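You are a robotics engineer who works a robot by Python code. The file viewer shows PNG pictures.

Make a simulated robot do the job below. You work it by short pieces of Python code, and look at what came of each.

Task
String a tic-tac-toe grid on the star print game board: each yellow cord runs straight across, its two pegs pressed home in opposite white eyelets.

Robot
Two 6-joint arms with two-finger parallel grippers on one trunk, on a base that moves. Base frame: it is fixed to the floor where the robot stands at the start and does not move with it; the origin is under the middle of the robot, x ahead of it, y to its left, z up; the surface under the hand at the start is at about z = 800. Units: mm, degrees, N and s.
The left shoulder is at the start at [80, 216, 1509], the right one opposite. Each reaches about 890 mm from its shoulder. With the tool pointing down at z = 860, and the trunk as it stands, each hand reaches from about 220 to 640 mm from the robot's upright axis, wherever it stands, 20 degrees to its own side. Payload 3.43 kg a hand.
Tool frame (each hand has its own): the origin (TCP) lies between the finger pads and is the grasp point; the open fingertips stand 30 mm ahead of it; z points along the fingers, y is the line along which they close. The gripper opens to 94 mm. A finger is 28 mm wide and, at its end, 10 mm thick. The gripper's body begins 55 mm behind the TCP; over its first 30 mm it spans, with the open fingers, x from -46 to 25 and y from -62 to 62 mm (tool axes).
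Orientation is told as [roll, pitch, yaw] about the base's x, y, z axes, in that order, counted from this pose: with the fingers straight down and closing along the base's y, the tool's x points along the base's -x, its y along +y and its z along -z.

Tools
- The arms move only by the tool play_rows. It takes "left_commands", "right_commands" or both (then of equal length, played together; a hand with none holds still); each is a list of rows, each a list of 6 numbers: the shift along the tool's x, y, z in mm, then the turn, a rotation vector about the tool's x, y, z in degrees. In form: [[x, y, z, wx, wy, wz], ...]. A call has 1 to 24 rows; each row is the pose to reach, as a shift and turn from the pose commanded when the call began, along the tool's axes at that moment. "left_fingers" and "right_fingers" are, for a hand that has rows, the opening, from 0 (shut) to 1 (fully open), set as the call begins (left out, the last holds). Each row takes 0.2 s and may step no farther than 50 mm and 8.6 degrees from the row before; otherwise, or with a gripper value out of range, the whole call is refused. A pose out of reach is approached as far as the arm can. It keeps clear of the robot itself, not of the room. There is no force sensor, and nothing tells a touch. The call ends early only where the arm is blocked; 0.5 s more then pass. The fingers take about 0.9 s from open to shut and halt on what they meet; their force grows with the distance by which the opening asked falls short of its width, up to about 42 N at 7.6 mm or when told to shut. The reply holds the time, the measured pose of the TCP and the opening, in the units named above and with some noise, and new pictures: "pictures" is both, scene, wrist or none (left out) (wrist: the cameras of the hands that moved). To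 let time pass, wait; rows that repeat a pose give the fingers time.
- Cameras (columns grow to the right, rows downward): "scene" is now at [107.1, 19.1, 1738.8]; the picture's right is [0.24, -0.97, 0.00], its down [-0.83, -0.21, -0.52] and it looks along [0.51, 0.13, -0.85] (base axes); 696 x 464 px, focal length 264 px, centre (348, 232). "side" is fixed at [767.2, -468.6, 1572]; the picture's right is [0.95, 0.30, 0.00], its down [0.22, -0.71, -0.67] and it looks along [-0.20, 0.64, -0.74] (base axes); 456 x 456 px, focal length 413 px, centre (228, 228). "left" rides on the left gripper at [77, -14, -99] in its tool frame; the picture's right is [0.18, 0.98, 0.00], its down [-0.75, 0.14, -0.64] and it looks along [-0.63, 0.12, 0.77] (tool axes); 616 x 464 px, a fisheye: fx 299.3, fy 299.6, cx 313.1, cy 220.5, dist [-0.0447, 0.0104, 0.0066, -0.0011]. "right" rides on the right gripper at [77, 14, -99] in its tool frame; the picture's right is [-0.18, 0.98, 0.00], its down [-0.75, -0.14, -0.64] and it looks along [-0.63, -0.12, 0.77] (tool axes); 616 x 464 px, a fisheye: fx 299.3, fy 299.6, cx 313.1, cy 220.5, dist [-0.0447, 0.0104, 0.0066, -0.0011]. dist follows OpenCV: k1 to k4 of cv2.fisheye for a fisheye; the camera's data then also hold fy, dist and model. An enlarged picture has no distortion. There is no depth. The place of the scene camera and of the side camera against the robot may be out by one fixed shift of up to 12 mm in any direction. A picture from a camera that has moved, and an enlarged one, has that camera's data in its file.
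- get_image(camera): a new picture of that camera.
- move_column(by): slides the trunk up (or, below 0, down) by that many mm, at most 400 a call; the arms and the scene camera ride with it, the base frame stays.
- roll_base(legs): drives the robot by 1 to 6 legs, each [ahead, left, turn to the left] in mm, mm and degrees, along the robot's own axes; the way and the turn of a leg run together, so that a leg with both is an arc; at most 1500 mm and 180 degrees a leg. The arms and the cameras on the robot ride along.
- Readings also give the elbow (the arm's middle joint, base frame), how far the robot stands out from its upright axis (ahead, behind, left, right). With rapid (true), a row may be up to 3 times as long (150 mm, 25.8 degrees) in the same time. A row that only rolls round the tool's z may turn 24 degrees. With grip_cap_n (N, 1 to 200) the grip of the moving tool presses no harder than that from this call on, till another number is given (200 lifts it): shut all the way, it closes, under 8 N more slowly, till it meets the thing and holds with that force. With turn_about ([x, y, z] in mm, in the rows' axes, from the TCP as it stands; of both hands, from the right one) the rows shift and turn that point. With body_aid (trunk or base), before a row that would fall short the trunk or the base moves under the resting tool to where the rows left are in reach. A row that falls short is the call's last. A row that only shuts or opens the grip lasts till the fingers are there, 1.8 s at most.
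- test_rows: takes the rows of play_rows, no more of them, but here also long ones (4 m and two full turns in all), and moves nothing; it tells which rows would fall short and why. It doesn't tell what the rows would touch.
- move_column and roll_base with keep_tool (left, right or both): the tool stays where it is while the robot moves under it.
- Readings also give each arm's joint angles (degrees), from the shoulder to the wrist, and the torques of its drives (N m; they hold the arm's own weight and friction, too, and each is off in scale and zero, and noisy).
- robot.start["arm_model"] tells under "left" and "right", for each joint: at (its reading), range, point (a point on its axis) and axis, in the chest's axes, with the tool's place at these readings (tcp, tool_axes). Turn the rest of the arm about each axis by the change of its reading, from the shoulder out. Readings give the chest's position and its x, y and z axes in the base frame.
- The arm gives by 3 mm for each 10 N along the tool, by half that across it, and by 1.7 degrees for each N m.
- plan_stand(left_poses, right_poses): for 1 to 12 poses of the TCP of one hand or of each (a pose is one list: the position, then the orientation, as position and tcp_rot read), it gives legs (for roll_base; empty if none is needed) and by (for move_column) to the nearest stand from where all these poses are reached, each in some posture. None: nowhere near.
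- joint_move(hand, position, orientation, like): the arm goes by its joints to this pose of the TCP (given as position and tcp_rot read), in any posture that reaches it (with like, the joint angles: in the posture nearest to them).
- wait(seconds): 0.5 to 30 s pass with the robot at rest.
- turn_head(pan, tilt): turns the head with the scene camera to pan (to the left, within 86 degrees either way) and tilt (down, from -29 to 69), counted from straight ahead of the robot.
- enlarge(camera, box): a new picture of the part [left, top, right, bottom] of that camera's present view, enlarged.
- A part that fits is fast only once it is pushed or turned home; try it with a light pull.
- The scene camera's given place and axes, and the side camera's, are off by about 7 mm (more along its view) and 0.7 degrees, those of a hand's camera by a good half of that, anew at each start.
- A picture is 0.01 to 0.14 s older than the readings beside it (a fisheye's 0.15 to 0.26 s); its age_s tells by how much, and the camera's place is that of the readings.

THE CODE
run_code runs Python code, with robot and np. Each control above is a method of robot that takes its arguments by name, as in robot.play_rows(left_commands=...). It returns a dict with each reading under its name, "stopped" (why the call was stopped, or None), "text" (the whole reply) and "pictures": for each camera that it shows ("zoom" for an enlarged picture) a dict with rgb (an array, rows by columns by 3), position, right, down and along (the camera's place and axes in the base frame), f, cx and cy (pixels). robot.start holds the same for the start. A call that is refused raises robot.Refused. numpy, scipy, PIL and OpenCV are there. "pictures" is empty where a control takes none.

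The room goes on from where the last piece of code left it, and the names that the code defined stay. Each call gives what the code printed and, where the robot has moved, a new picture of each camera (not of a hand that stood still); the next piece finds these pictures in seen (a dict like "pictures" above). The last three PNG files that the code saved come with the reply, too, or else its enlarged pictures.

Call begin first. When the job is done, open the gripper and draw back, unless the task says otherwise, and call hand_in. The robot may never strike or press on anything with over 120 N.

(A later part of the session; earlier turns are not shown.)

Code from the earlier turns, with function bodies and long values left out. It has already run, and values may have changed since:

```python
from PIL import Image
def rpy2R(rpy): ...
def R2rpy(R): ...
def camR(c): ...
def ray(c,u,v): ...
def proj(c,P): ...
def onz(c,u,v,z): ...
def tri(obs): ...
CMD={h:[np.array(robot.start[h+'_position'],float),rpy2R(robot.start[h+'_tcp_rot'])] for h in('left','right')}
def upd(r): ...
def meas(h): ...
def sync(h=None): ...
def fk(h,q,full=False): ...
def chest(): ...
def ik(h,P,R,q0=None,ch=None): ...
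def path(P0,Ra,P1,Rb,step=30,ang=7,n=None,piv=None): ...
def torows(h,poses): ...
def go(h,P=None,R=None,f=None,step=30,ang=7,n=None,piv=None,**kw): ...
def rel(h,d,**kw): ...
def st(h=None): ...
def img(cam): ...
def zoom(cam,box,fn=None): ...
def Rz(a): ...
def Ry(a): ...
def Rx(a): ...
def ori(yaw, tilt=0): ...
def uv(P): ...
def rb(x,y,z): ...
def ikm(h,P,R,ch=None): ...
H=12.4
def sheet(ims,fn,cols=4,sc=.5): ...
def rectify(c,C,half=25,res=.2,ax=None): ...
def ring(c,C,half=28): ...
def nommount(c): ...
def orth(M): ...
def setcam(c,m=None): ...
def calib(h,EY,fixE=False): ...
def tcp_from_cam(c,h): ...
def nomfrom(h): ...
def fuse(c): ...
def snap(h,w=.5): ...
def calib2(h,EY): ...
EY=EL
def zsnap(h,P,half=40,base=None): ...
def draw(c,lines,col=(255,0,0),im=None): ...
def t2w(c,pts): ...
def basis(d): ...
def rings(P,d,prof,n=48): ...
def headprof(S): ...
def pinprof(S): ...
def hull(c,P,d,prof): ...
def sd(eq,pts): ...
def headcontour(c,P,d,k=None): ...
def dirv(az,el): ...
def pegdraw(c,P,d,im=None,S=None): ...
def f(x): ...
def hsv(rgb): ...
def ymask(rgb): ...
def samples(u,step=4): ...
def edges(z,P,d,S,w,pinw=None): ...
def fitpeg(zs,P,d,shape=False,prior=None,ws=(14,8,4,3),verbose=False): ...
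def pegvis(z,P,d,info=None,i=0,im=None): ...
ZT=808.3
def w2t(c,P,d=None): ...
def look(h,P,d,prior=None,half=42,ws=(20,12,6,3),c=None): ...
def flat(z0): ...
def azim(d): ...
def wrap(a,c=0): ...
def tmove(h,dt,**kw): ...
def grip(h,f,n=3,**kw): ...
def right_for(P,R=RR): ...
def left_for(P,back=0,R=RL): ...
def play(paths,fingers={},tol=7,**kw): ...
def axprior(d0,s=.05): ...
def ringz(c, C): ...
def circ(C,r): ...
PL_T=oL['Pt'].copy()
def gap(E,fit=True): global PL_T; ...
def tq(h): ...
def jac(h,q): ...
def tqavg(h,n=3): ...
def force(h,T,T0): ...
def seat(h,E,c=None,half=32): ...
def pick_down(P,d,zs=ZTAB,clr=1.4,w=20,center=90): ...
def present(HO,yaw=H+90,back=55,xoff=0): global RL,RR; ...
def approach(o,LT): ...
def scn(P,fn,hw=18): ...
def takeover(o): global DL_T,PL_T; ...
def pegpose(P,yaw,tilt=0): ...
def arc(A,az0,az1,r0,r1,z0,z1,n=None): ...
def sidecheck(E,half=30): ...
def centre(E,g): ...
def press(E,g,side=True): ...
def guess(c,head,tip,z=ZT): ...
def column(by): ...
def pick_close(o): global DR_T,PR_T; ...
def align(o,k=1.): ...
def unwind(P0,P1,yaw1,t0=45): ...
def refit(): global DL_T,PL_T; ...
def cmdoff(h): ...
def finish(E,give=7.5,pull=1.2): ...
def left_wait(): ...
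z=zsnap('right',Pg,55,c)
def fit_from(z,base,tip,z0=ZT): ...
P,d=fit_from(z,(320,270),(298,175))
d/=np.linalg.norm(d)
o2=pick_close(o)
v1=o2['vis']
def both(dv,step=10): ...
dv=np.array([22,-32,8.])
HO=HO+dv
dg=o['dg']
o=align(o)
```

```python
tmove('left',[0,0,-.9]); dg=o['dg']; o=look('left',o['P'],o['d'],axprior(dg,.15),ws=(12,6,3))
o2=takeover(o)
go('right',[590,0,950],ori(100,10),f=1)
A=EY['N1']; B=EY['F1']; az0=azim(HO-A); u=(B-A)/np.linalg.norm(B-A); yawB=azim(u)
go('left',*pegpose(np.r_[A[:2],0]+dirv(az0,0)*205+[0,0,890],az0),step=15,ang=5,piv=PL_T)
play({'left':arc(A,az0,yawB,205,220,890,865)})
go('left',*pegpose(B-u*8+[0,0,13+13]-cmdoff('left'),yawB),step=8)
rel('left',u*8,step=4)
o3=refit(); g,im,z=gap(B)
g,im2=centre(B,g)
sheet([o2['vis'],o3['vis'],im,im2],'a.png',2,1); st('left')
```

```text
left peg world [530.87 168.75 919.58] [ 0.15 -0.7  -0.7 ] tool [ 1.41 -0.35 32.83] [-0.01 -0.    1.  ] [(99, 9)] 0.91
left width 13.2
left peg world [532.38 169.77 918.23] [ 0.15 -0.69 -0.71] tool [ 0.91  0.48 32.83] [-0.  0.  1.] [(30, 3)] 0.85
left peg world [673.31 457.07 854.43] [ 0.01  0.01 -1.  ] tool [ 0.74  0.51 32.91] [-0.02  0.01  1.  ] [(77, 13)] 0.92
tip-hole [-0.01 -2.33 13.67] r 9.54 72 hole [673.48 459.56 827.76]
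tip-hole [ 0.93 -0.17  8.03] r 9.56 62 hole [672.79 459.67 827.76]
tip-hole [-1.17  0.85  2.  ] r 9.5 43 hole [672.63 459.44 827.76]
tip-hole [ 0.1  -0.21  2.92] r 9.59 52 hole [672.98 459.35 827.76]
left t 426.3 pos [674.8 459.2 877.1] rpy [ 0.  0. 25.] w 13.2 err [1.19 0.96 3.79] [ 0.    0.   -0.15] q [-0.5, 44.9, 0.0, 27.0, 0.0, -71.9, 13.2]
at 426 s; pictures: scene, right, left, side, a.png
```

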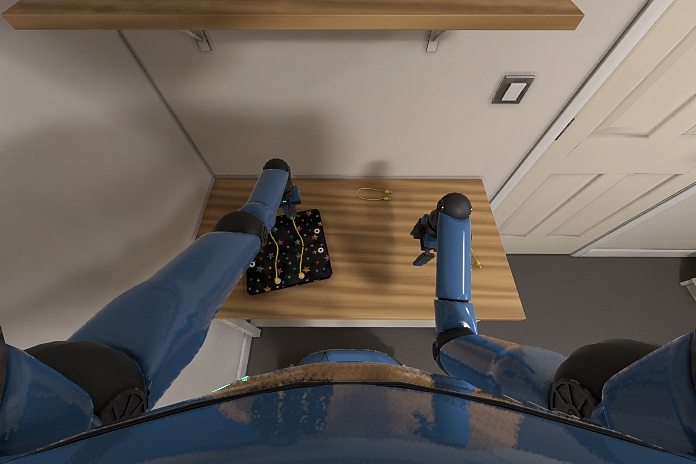

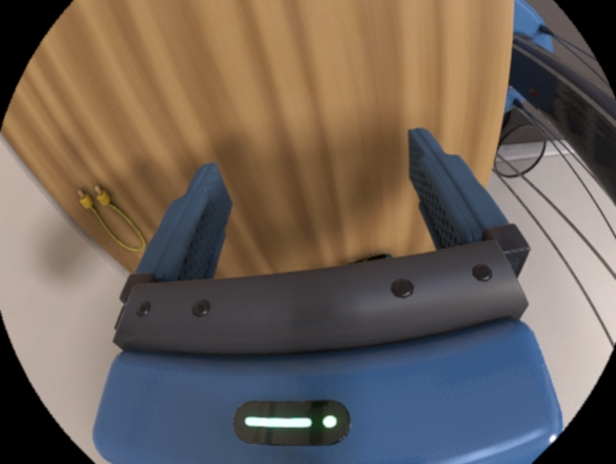

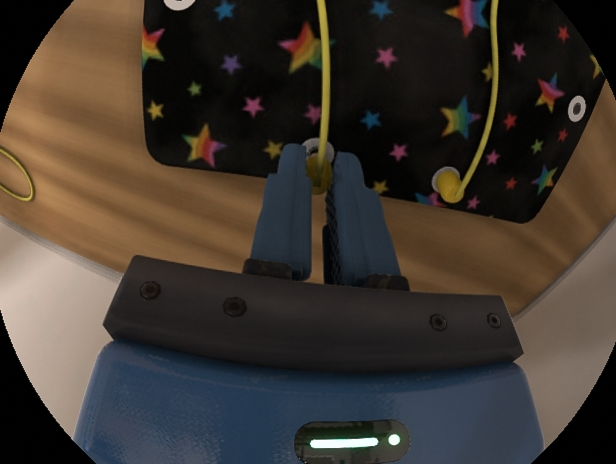

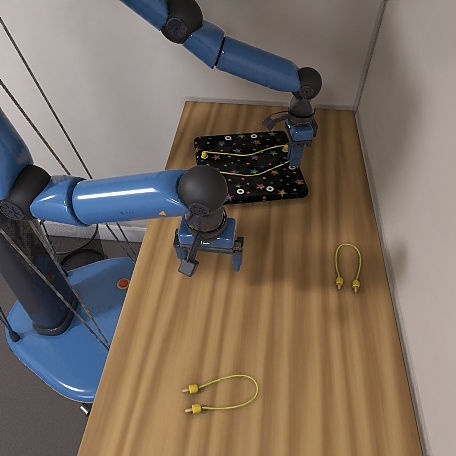

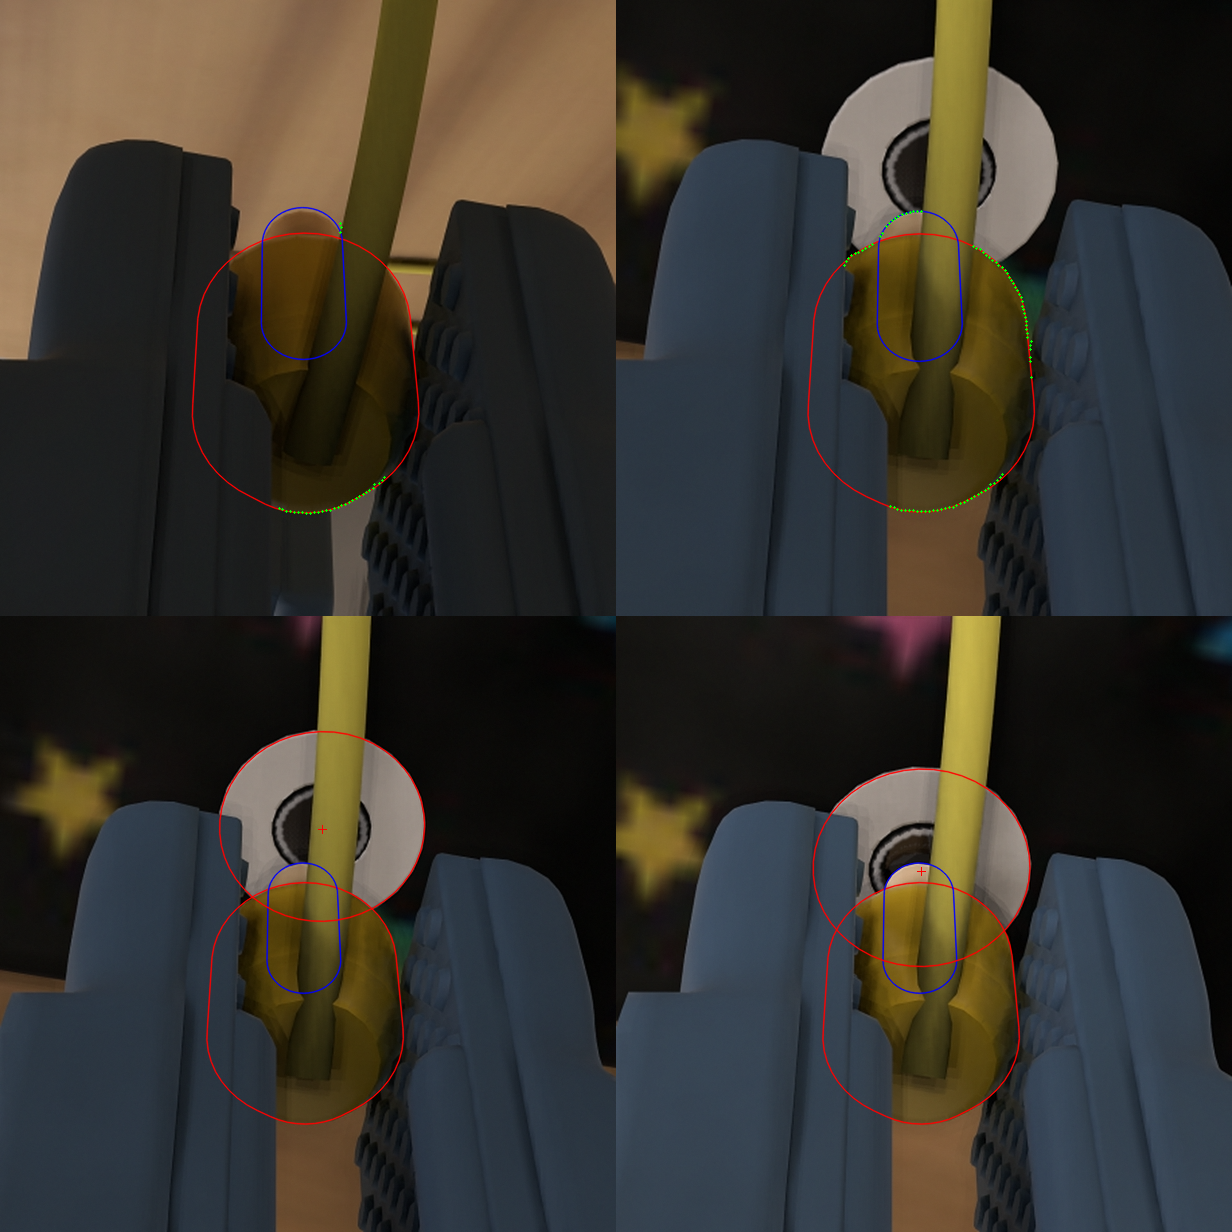

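```python
print(ik('left',CMD['left'][0]-[0,0,23.5],CMD['left'][1]))
go('right',[590,0,985],ori(100,10)) if ikm('right',[590,0,985],ori(100,10))[1]<1 else None
rel('left',-u*15+[0,0,52],step=12)
column(-40)
rel('left',u*15,step=5)
g,im,z=gap(B); g,im2=centre(B,g)
over,ims=press(B,g,side=False); print(over)
g2,im3,z=gap(B)
if over is not None:
    oL=finish(B); sheet([im2,im3,oL['vis']],'a.png',2,1)
```

```text
(array([ -0.65,  49.64,   0.  ,  12.47,   0.  , -60.9 ,  13.4 ]), 6.7046882309282605)
trunk moved -36.899999999999864 now 1408.2
left t 429.7 pos [660.7 452.  888.9] rpy [ 0.  -0.1 25. ] w 13.2 err [0.67 0.13 0.49] [ 0.04 -0.09 -0.15] q [-0.9, 35.6, 0.0, 53.9, 0.0, -89.4, 13.6]
right t 429.7 pos [589.4  -1.  945. ] rpy [ -0.2  -9.9 100. ] w 93.9 err [-0.6 -1.  -3.1] [-0.06 -0.21 -0.03] q [5.8, 7.6, 0.0, 106.1, 10.9, -113.7, -89.1]
tip-hole [ 0.71 -0.57 13.19] r 9.51 62 hole [672.36 459.86 827.76]
tip-hole [-0.04  0.24  8.84] r 9.5 38 hole [672.42 459.73 827.76]
tip-hole [0.59 0.32 3.4 ] r 9.57 46 hole [672.63 460.85 827.76]
  cmd depth 4.0 above seat 8.9 give 0.8 F [-0.88  0.24  1.6 ]
  cmd depth 8.0 above seat 7.1 give 3.0 F [-2.23  1.51  4.97]
  cmd depth 12.0 above seat 2.5 give 2.4 F [-3.6   3.15  6.2 ]
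  cmd depth 15.0 above seat 2.0 give 4.9 F [-4.69  1.52  9.06]
  cmd depth 18.0 above seat 1.9 give 7.8 F [-7.71  1.61 15.83]
  cmd depth 20.5 above seat 1.9 give 10.3 F [-9.46  2.03 20.28]
7.5
tip-hole [ -0.26  -0.3  -11.5 ] r 9.53 22 hole [672.18 459.29 827.76]
  pull: z pressed/neutral/pulled 862.6 862.6 862.6 F [ 0.78 -0.38 -2.75]
  pressed again 862.6
left peg world [671.92 459.25 830.08] [-0.01 -0.01 -1.  ] tool [ 0.86  0.58 56.65] [ 0.01 -0.    1.  ] [(128, 13)] 0.48
  ring [672.83 460.02 827.76] 9.6 66  head-ring [-0.9  -0.77  2.32]
  height if centred -0.1
at 456 s; pictures: scene, right, left, side, a.png
```

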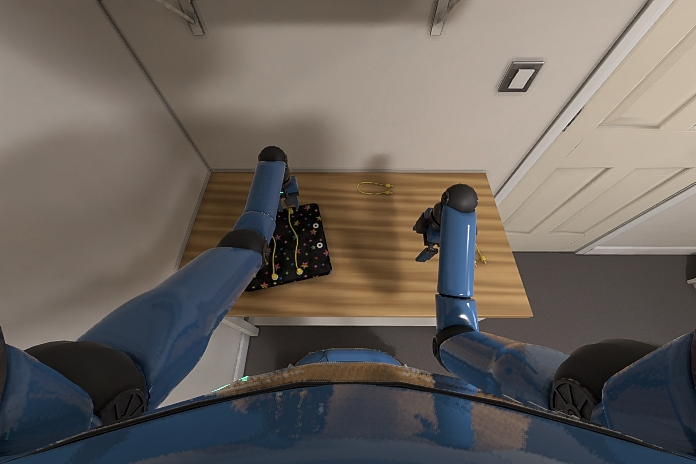

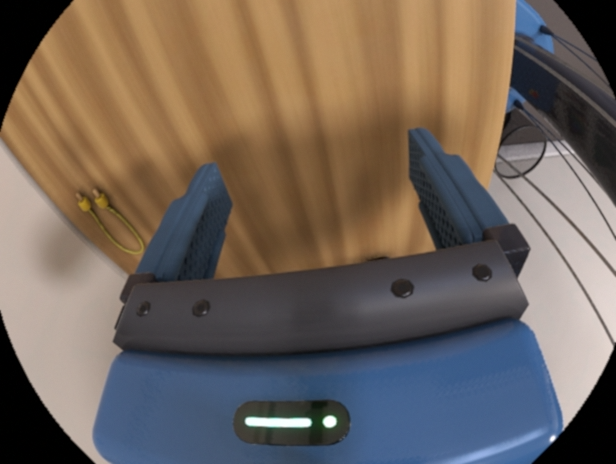

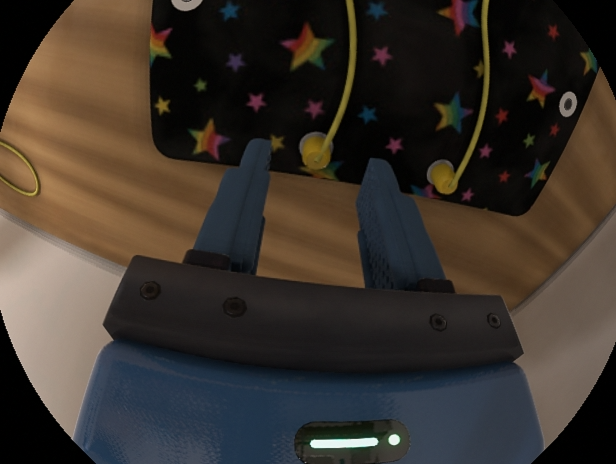

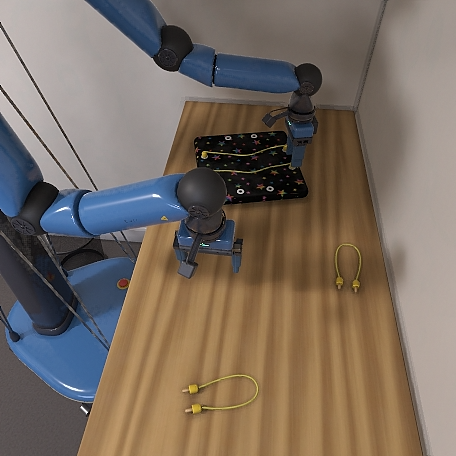

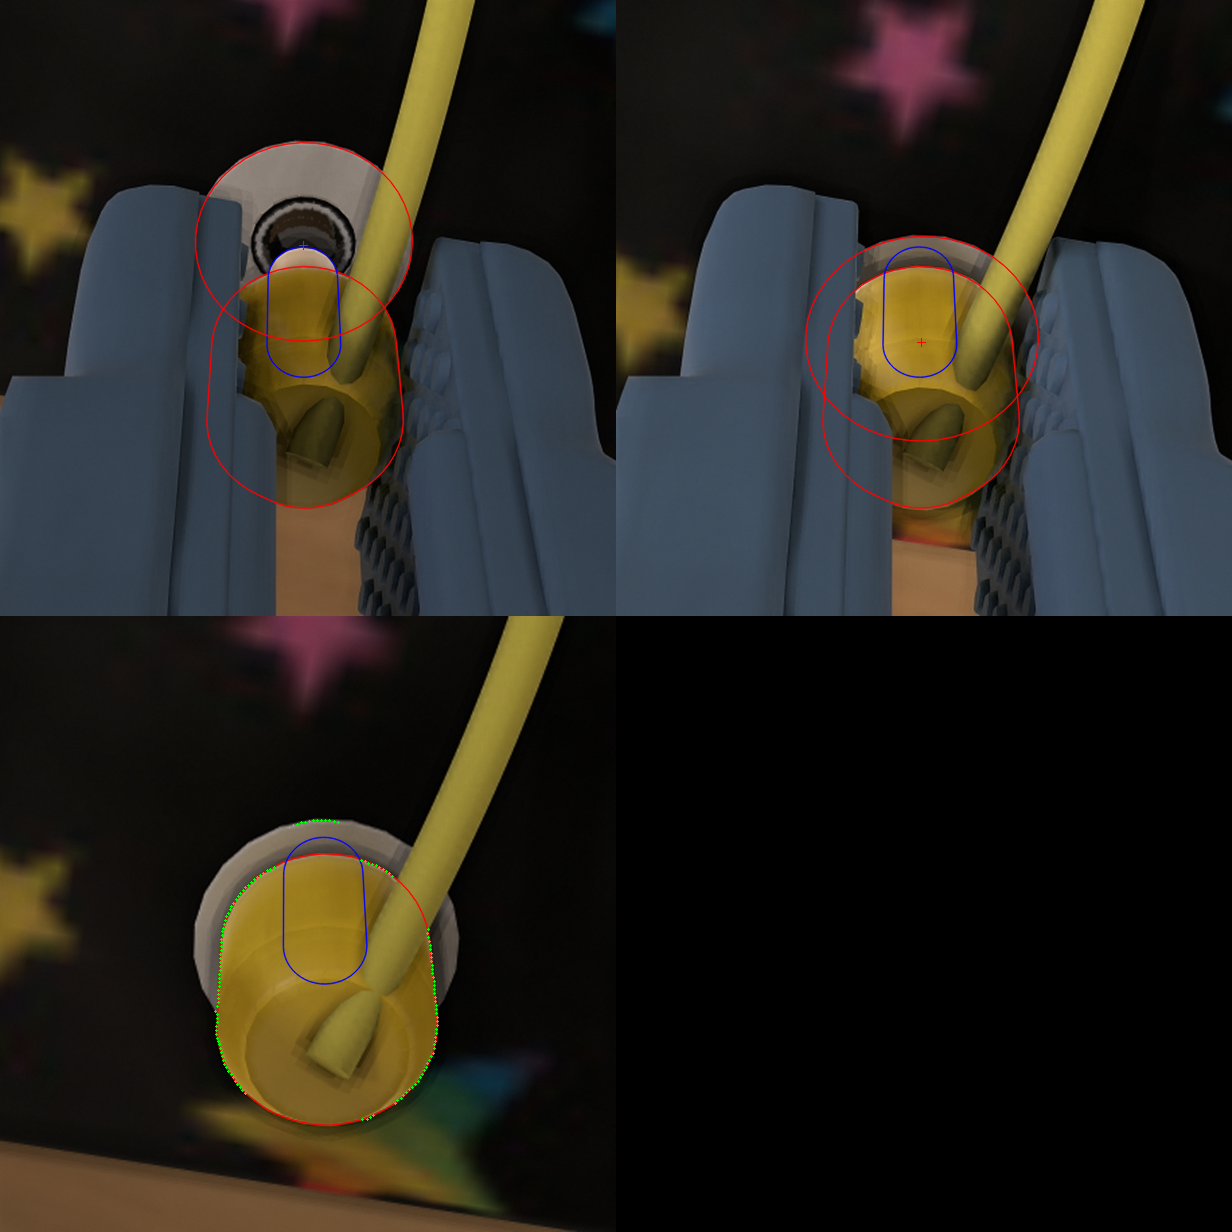

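```python
rel('left',[0,0,20],step=20)
column(40)
go('left',[520,450,965],ori(-20,15),ang=8)
go('left',[490,440,965],ori(H-90,25),ang=8)
go('right',[600,-150,930],ori(40),ang=8)
go('right',[615,-215,880],ori(20),f=70/94)
c=snap('right'); z=zsnap('right',np.array([622,-222,808.]),60,c); Image.fromarray(z['rgb']).save('a.png')
zoom('side',[180,100,320,240],'b.png');
```

```text
trunk moved 38.299999999999955 now 1444.7
left t 457.8 pos [673.  459.4 944.7] rpy [ 0.1  0.  25. ] w 45.3 err [0.05 0.83 1.12] [ 0.09  0.04 -0.15] q [-0.5, 38.2, 0.0, 52.6, -0.1, -90.7, 13.3]
right t 457.8 pos [590.5  -0.7 983.5] rpy [ -0.3  -9.9 100. ] w 93.9 err [ 0.5 -0.7 -2.9] [-0.05 -0.31 -0.05] q [5.8, 7.8, 0.0, 106.4, 10.9, -114.1, -89.0]
at 465 s; pictures: scene, right, left, side, a.png, b.png
```

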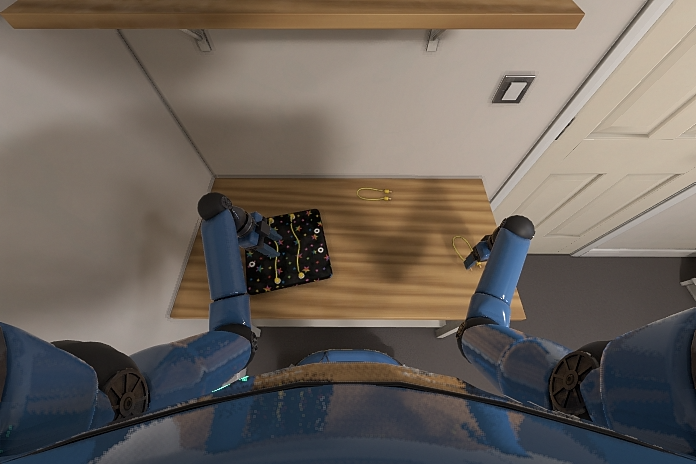

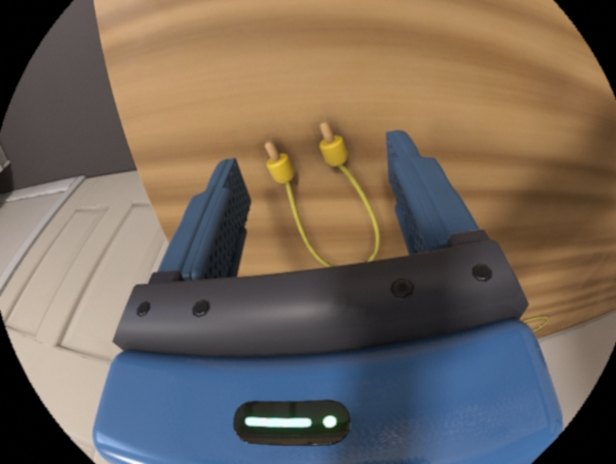

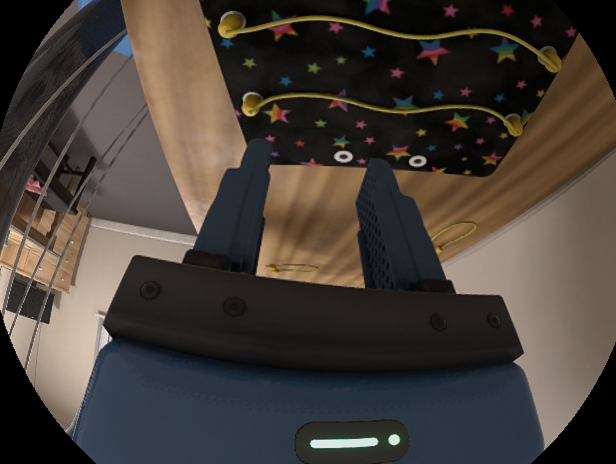

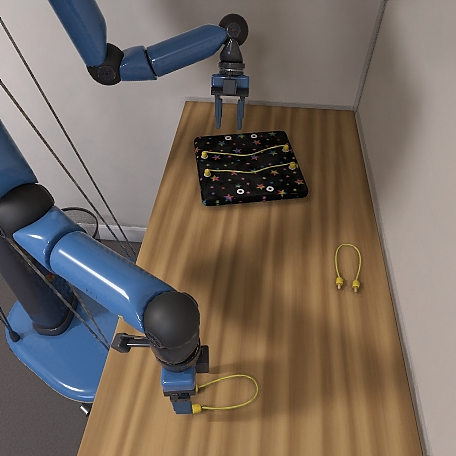

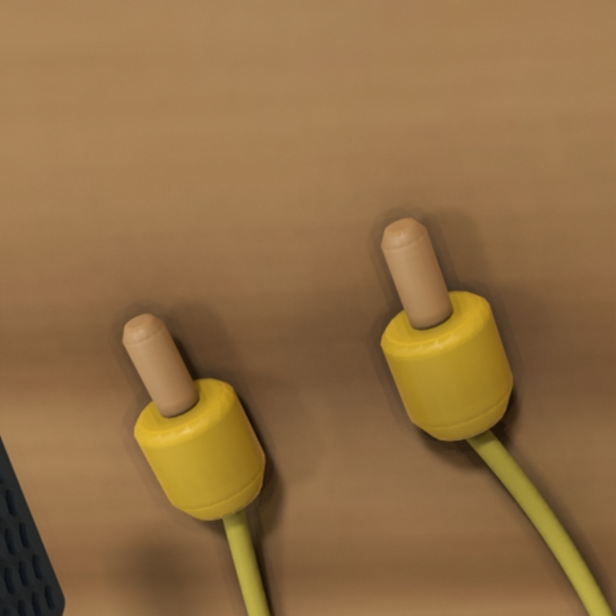

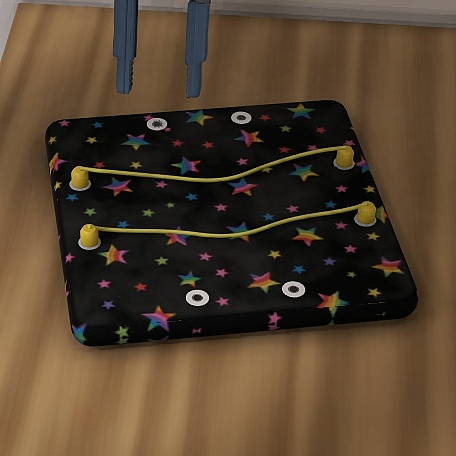

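```python
P,d=fit_from(z,(430,312),(403,230))
P[2]=ZT; d[2]=0; d/=np.linalg.norm(d)
o=pick_down(P,d,center=60); o2=pick_close(o); v1=o2['vis']
go('right',[590,-60,895],ori(70),step=22)
go('right',[570,100,900],ori(100),step=22)
go('right',[555,265,900],ori(H+90,15),step=22)
HO=np.array([560,225,920.])
o=present(HO,back=45,xoff=0); sheet([v1,o['vis']],'a.png',2,1); st(); scn(HO,'b.png',40);
```

```text
fit [ 617.06 -207.05  808.1 ] [-0.87 -0.5  -0.01] [(92, 49)] 1.0
phi -0.0 yaw 30.0 tgt [-15.3   0.   24. ]
right peg world [ 615.82 -206.28  808.14] [-0.87 -0.5   0.  ] tool [-15.4    0.34  43.5 ] [ 1.  0. -0.] [(97, 72)] 0.98
right peg world [ 616.53 -206.66  808.  ] [-0.87 -0.5   0.  ] tool [-16.04  -0.46  29.28] [ 1.  0. -0.] [(111, 73)] 0.88
right peg world [ 617.53 -206.32  808.33] [-0.87 -0.5  -0.01] tool [-15.61   0.76  24.65] [1. 0. 0.] [(103, 76)] 0.99
right peg world [ 617.58 -206.2   808.13] [-0.87 -0.5  -0.01] tool [-15.75   0.7   24.74] [1.   0.   0.01] [(104, 76)] 0.99
right width 5.1
right width 5.1
expected [560.14 222.97 918.13] [ 0.15 -0.69 -0.71]
left peg world [558.72 226.24 918.52] [ 0.16 -0.7  -0.69] tool [ 1.61  0.54 79.63] [-0.02  0.01  1.  ] [(129, 0)] 0.91
left t 486.1 pos [546.8 279.5 975.8] rpy [ -0.3 -45.  -77.4] w 40.1 err [-1.36  0.63  0.65] [-0.05  0.21 -0.01] q [-1.1, 9.1, 0.0, 92.8, 45.5, -97.9, -80.7]
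right t 486.1 pos [565.8 195.9 924.5] rpy [ -0.3 -44.4 102.5] w 5.1 err [-0.34 -1.19 -2.12] [-0.03 -0.23 -0.11] q [-6.9, 9.1, 0.0, 83.8, 44.0, -87.1, -83.2]
at 486 s; pictures: scene, right, left, side, a.png, b.png
```

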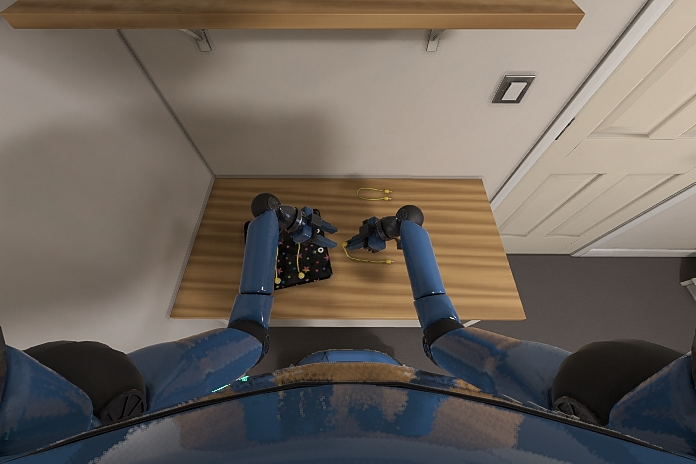

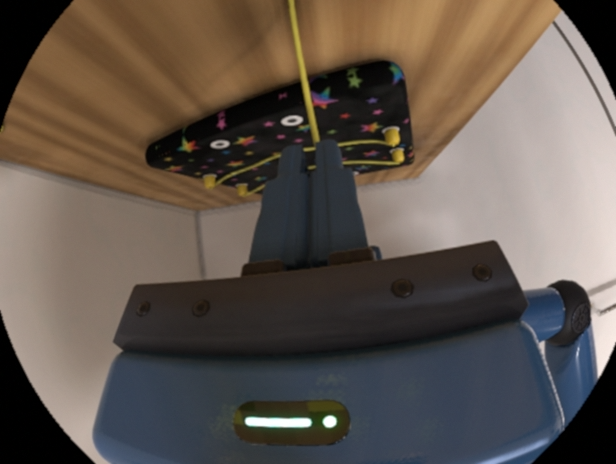

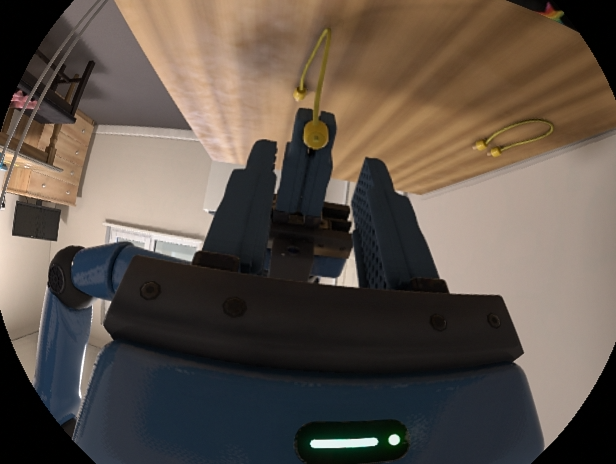

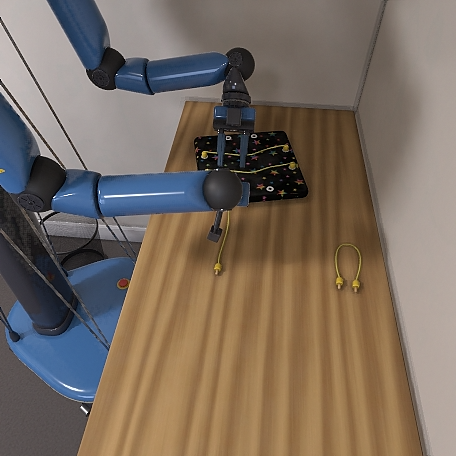

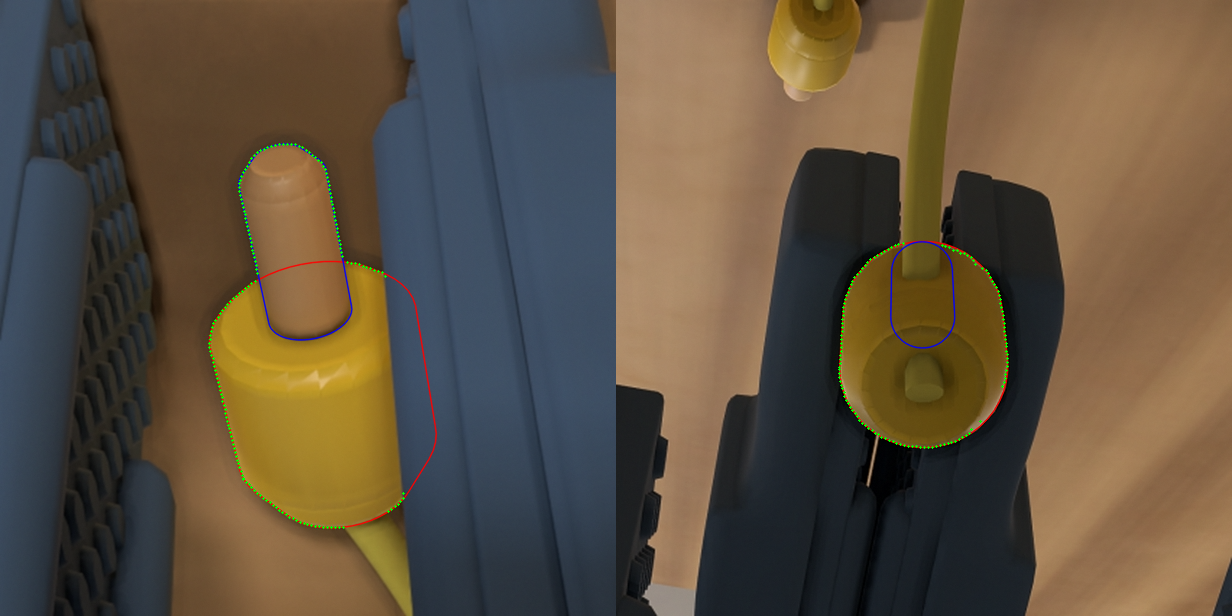

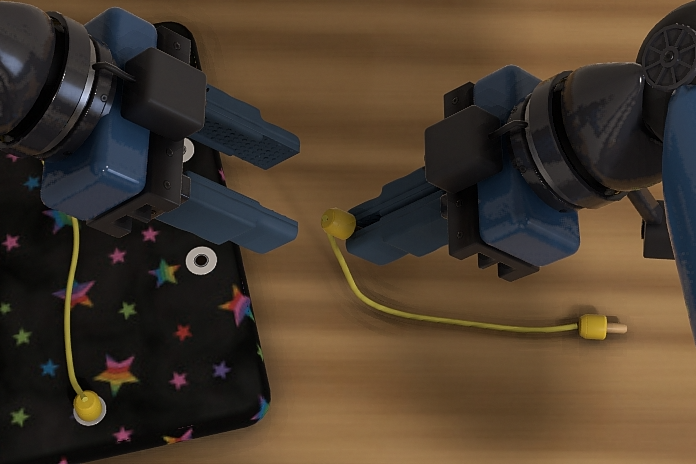

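```python
o=approach(o,[0.5,0,33.4]); o=align(o); Image.fromarray(o['vis']).save('a.png'); st(); scn(HO,'b.png');
```

```text
left peg world [559.38 226.39 917.44] [ 0.15 -0.7  -0.7 ] tool [ 1.4  -0.43 44.91] [-0.01 -0.    1.  ] [(130, 5)] 0.87
left peg world [559.44 225.38 918.37] [ 0.15 -0.69 -0.71] tool [ 0.34 -0.2  33.6 ] [-0. -0.  1.] [(111, 6)] 0.79
left peg world [559.27 225.83 918.49] [ 0.15 -0.7  -0.7 ] tool [ 0.55 -0.25 33.21] [-0.01  0.    1.  ] [(112, 7)] 0.8
left t 489.8 pos [555.7 248.5 942. ] rpy [ -0.3 -44.9 -77.6] w 32.1 err [0.52 1.05 1.02] [ 0.05  0.23 -0.21] q [-5.6, 9.3, 0.0, 86.5, 44.7, -90.4, -81.9]
right t 489.8 pos [565.7 195.9 924.5] rpy [ -0.3 -44.4 102.5] w 5.1 err [-0.44 -1.19 -2.12] [-0.03 -0.23 -0.11] q [-6.9, 9.1, 0.0, 83.8, 44.0, -87.1, -83.2]
at 490 s; pictures: scene, left, side, a.png, b.png
```

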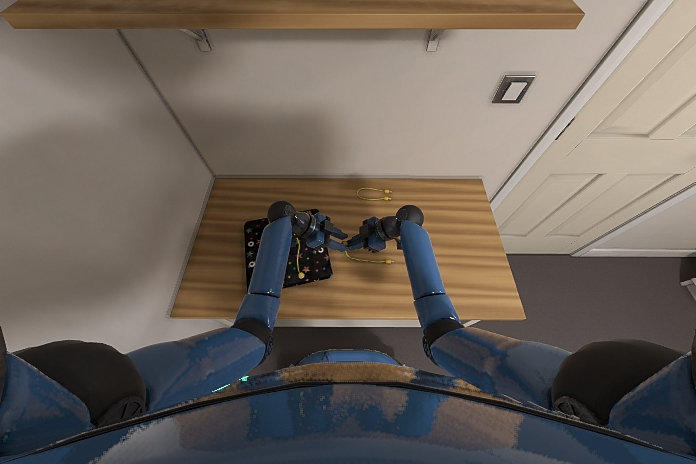

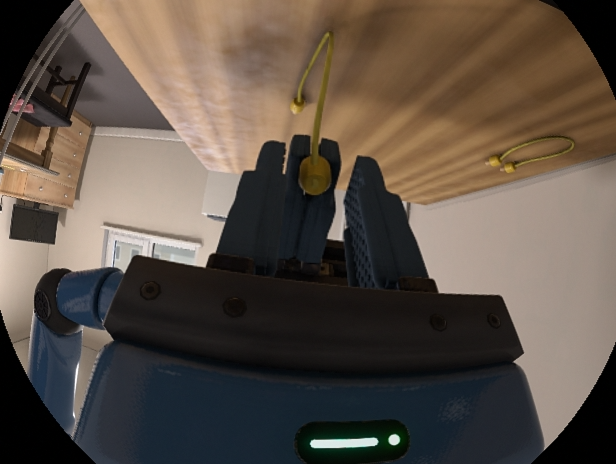

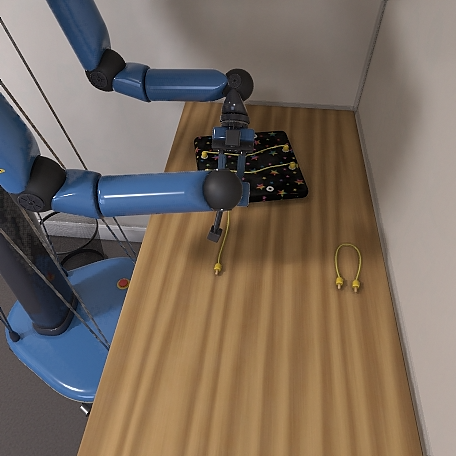

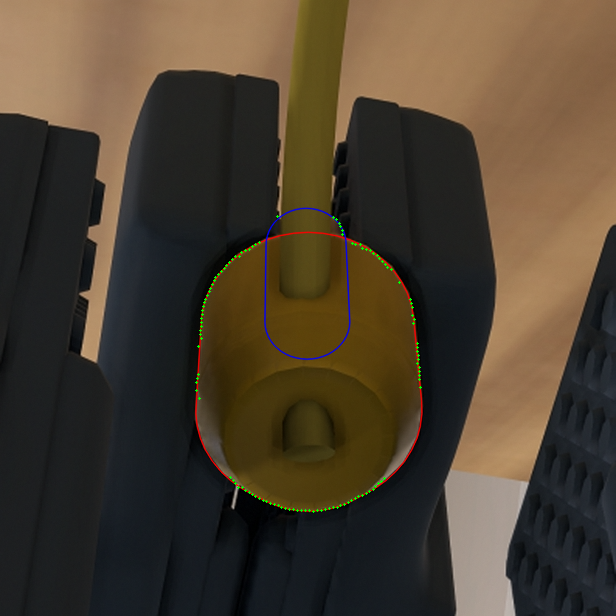

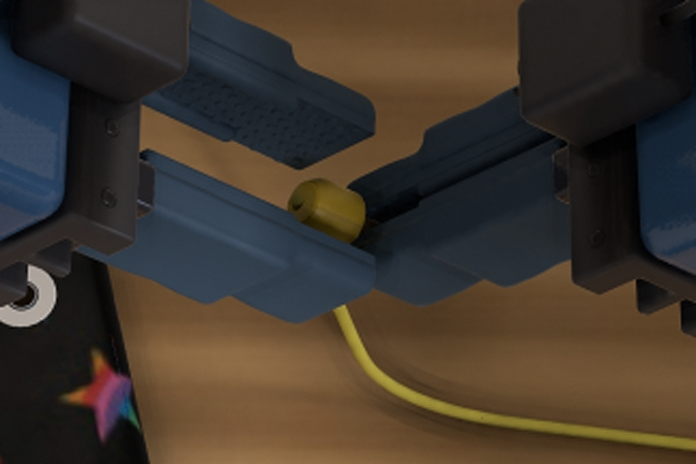

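```python
o2=takeover(o)
go('right',[610,-10,950],ori(100,10),f=1)
Pn=CMD['left'][0]+CMD['left'][1]@PL_T; t0=-R2rpy(CMD['left'][1])[1]
play({'left':unwind(Pn,np.array([560,280,905.]),95,t0)})
E=EY['R1']
go('left',*pegpose(E+dirv(95,0)*12+[0,0,13+35],95),step=15)
go('left',*pegpose(E+[0,0,13+14]-cmdoff('left'),95),step=8)
o3=refit(); g,im,z=gap(E)
g,im2=centre(E,g)
sheet([o2['vis'],o3['vis'],im,im2],'a.png',2,1); st('left')
```

```text
left width 13.2
left peg world [560.3  225.55 918.49] [ 0.15 -0.7  -0.7 ] tool [ 0.09  0.52 33.24] [-0.01 -0.    1.  ] [(49, 0)] 0.78
left peg world [563.75 315.56 855.03] [ 0.    0.02 -1.  ] tool [ 0.41  0.53 33.2 ] [-0.01 -0.    1.  ] [(62, 22)] 0.95
tip-hole [ 1.08 -2.57 14.23] r 9.53 48 hole [562.69 318.39 827.76]
tip-hole [-0.5  -0.35  8.51] r 9.53 46 hole [561.8  319.5  827.76]
tip-hole [ 0.52 -0.12  2.44] r 9.52 36 hole [560.94 318.43 827.76]
left t 511.5 pos [562.6 317.8 875.7] rpy [ 0.   0.  95.1] w 13.2 err [ 0.55 -0.66  0.53] [0.  0.  0.1] q [-15.2, 15.3, 0.0, 77.3, 0.0, -92.6, 98.0]
at 512 s; pictures: scene, right, left, side, a.png
```

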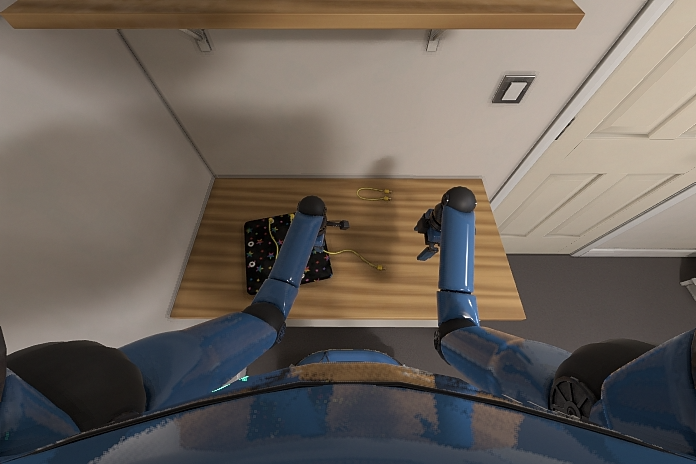

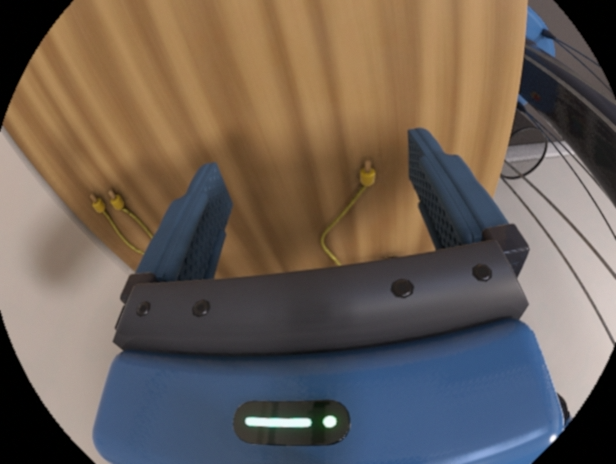

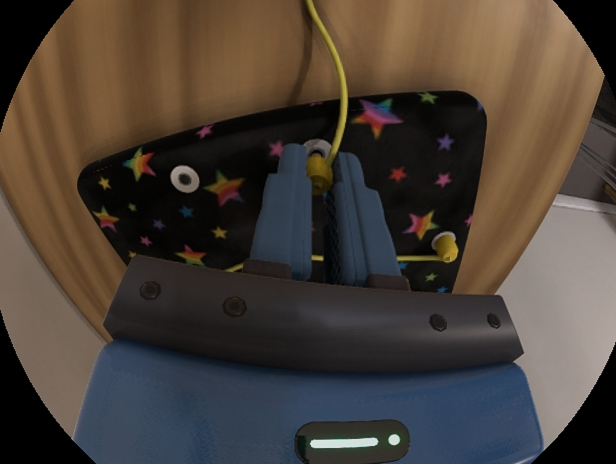

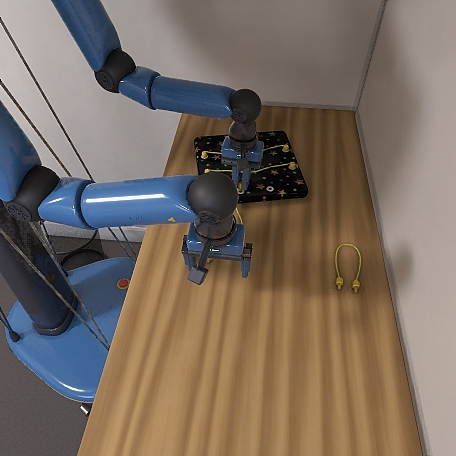

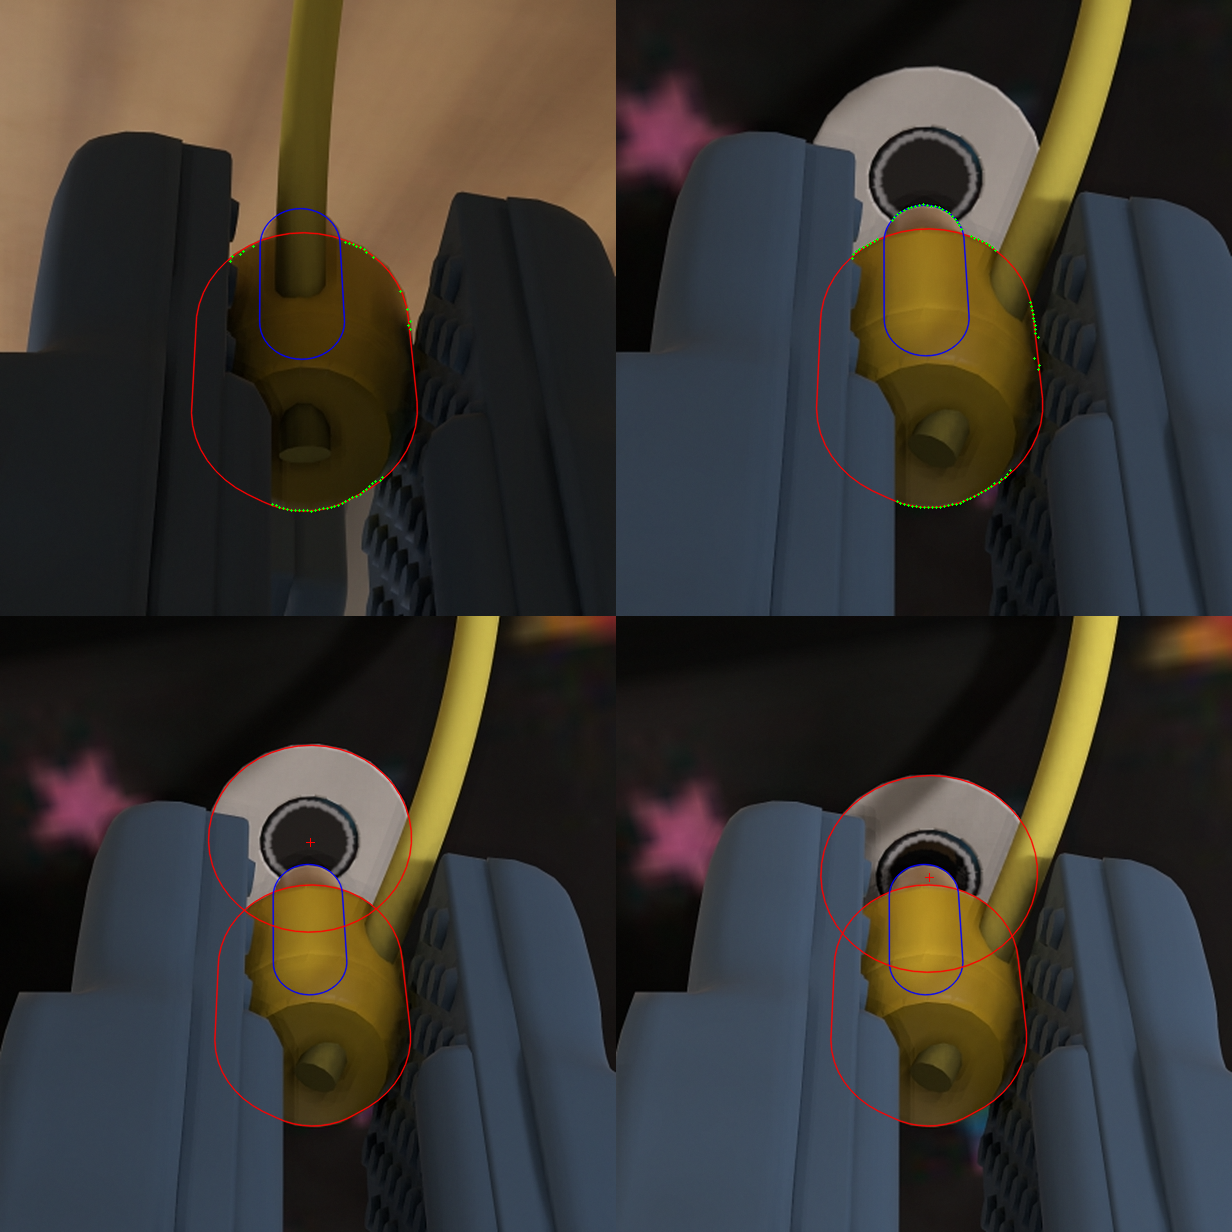

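```python
over,ims=press(E,g,side=False); print(over)
g2,im3,z=gap(E)
if over is not None:
    oL=finish(E); sheet([im3,oL['vis']],'a.png',2,1)
    left_wait()
    cs=img('scene'); Pg=onz(cs,381,267,808); print(Pg)
    go('right',[Pg[0]-5,Pg[1]-12,880],ori(100),f=60/94)
    c=snap('right'); z=zsnap('right',Pg,55,c); Image.fromarray(z['rgb']).save('b.png')
```

```text
cmd depth 4.0 above seat 9.9 give 1.6 F [-0.83 -2.67  1.7 ]
  cmd depth 8.0 above seat 7.2 give 2.9 F [ 1.37 -2.52  1.64]
  cmd depth 12.0 above seat 1.6 give 1.3 F [-1.08 -2.33  3.85]
  cmd depth 15.0 above seat 1.5 give 4.2 F [-1.98  0.08  6.99]
  cmd depth 18.0 above seat 1.5 give 7.2 F [-4.33  1.49 13.33]
  cmd depth 20.5 above seat 1.5 give 9.7 F [-2.62  1.78 16.06]
7.5
tip-hole [  0.54  -0.44 -11.68] r 9.51 17 hole [562.45 318.32 827.76]
  pull: z pressed/neutral/pulled 862.5 862.5 862.5 F [ 0.59 -1.75 -3.  ]
  pressed again 862.4
left peg world [562.   318.58 829.02] [ 0.   -0.04 -1.  ] tool [ 1.75  0.41 57.57] [0.04 0.   1.  ] [(151, 12)] 0.82
  ring [561.75 319.52 827.76] 9.55 60  head-ring [ 0.25 -0.95  1.26]
  height if centred -0.77
[559.03  99.67 808.  ]
at 543 s; pictures: scene, right, left, side, a.png, b.png
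```

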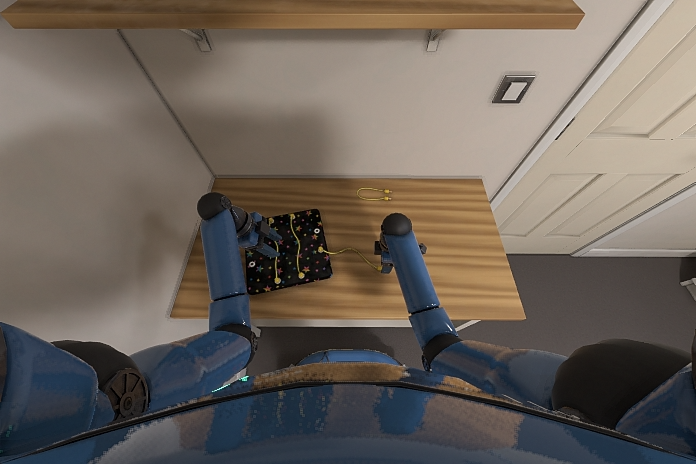

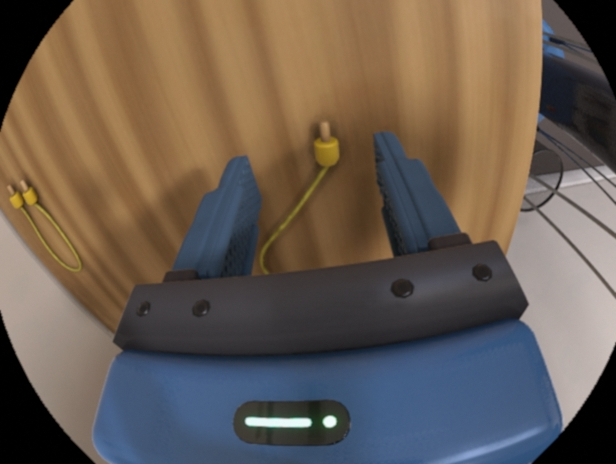

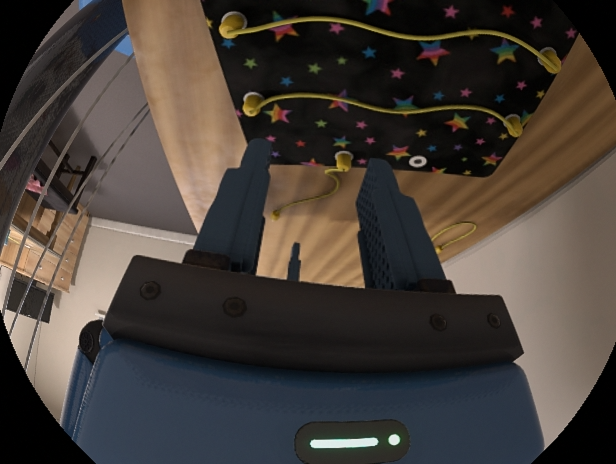

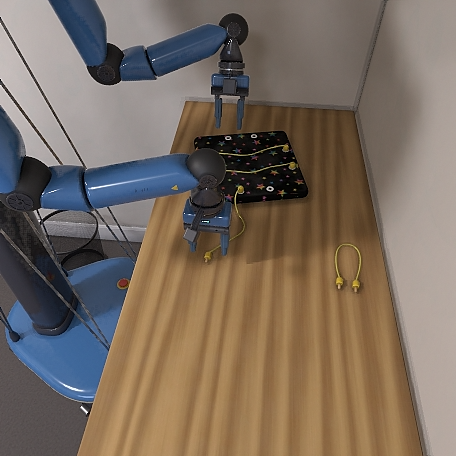

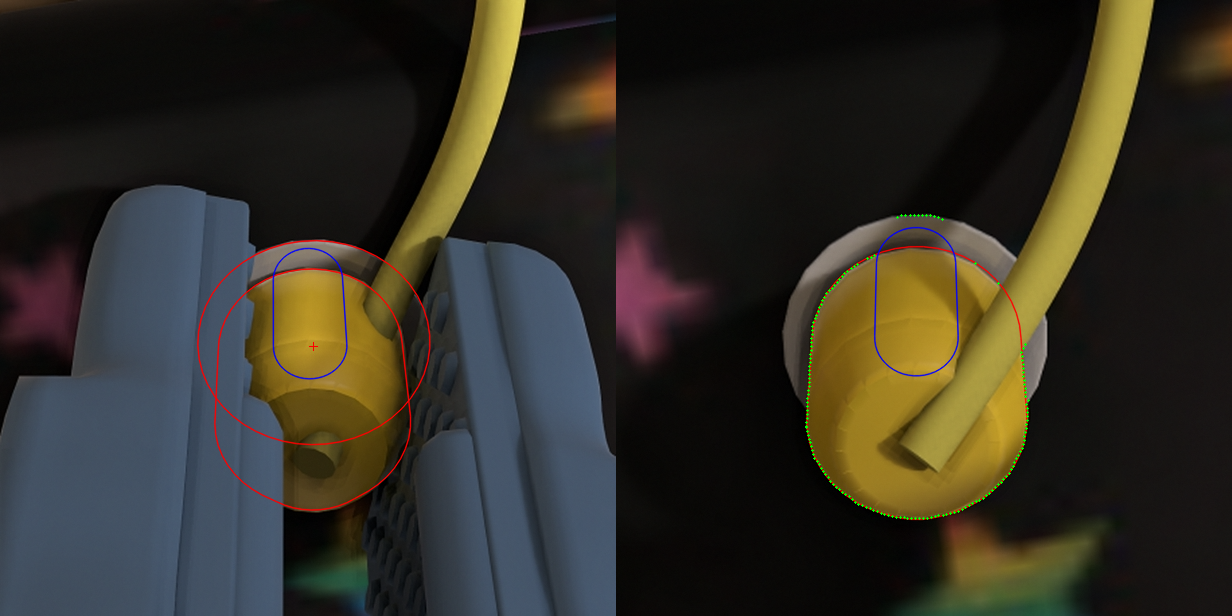

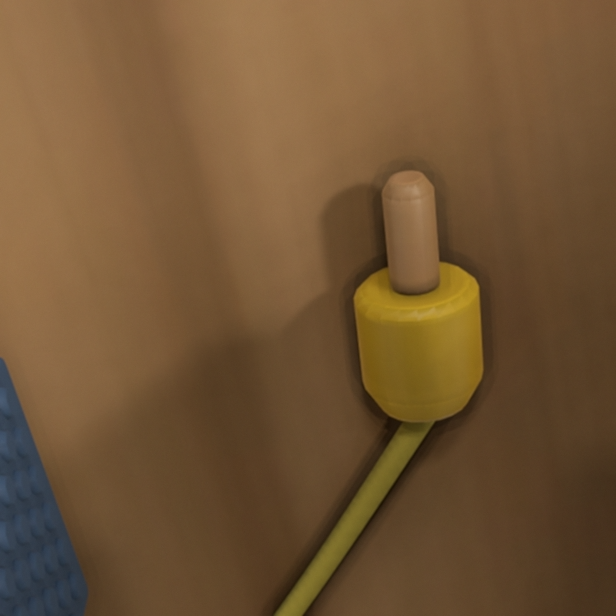

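```python
P,d=fit_from(z,(414,278),(408,180))
P[2]=ZT; d[2]=0; d/=np.linalg.norm(d)
o=pick_down(P,d); o2=pick_close(o); v1=o2['vis']
A=EY['R1']; B=EY['L1']
HO=np.r_[A[:2],0]+dirv(-78,0)*203+[0,0,918]
go('left',[560,330,965],ori(H-90,40))
o=present(HO,back=45,xoff=0); sheet([v1,o['vis']],'a.png',2,1); st(); scn(HO+[0,50,0],'b.png',45);
```

```text
fit [546.53  93.57 808.58] [ 0.1  -1.   -0.01] [(98, 52)] 1.0
phi -0.0 yaw 95.5 tgt [-15.3   0.   24. ]
right peg world [546.82  94.51 808.3 ] [ 0.1 -1.  -0. ] tool [-16.05  -0.59  43.14] [ 1. -0.  0.] [(99, 72)] 0.98
right peg world [546.49  94.92 808.47] [ 0.1  -1.   -0.01] tool [-16.04  -0.15  30.22] [1.   0.   0.01] [(100, 74)] 0.94
right peg world [546.17  94.02 808.43] [ 0.1  -1.   -0.01] tool [-15.31   0.25  24.16] [ 1. -0.  0.] [(98, 74)] 0.85
right peg world [546.2   93.96 808.4 ] [ 0.1  -1.   -0.01] tool [-15.28   0.11  24.09] [1.   0.   0.01] [(99, 75)] 0.95
right width 4.6
right width 4.6
expected [603.11 119.19 917.33] [ 0.15 -0.69 -0.71]
left peg world [601.89 120.87 918.09] [ 0.16 -0.71 -0.69] tool [ 3.07 -1.83 77.24] [-0.03  0.    1.  ] [(125, 0)] 0.92
left t 559.6 pos [593.2 172.1 974.7] rpy [ -0.3 -44.8 -77.2] w 40.3 err [ 1.07 -0.81  1.55] [0.15 0.25 0.19] q [-15.9, 15.1, 0.0, 84.5, 42.8, -85.8, -71.8]
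right t 559.6 pos [608.8  92.4 923.7] rpy [  0.  -44.7 102.6] w 4.6 err [-1.15  0.52 -0.69] [0.02 0.01 0.2 ] q [8.3, 12.8, 0.0, 78.7, 44.5, -96.9, -95.0]
at 560 s; pictures: scene, right, left, side, a.png, b.png
```

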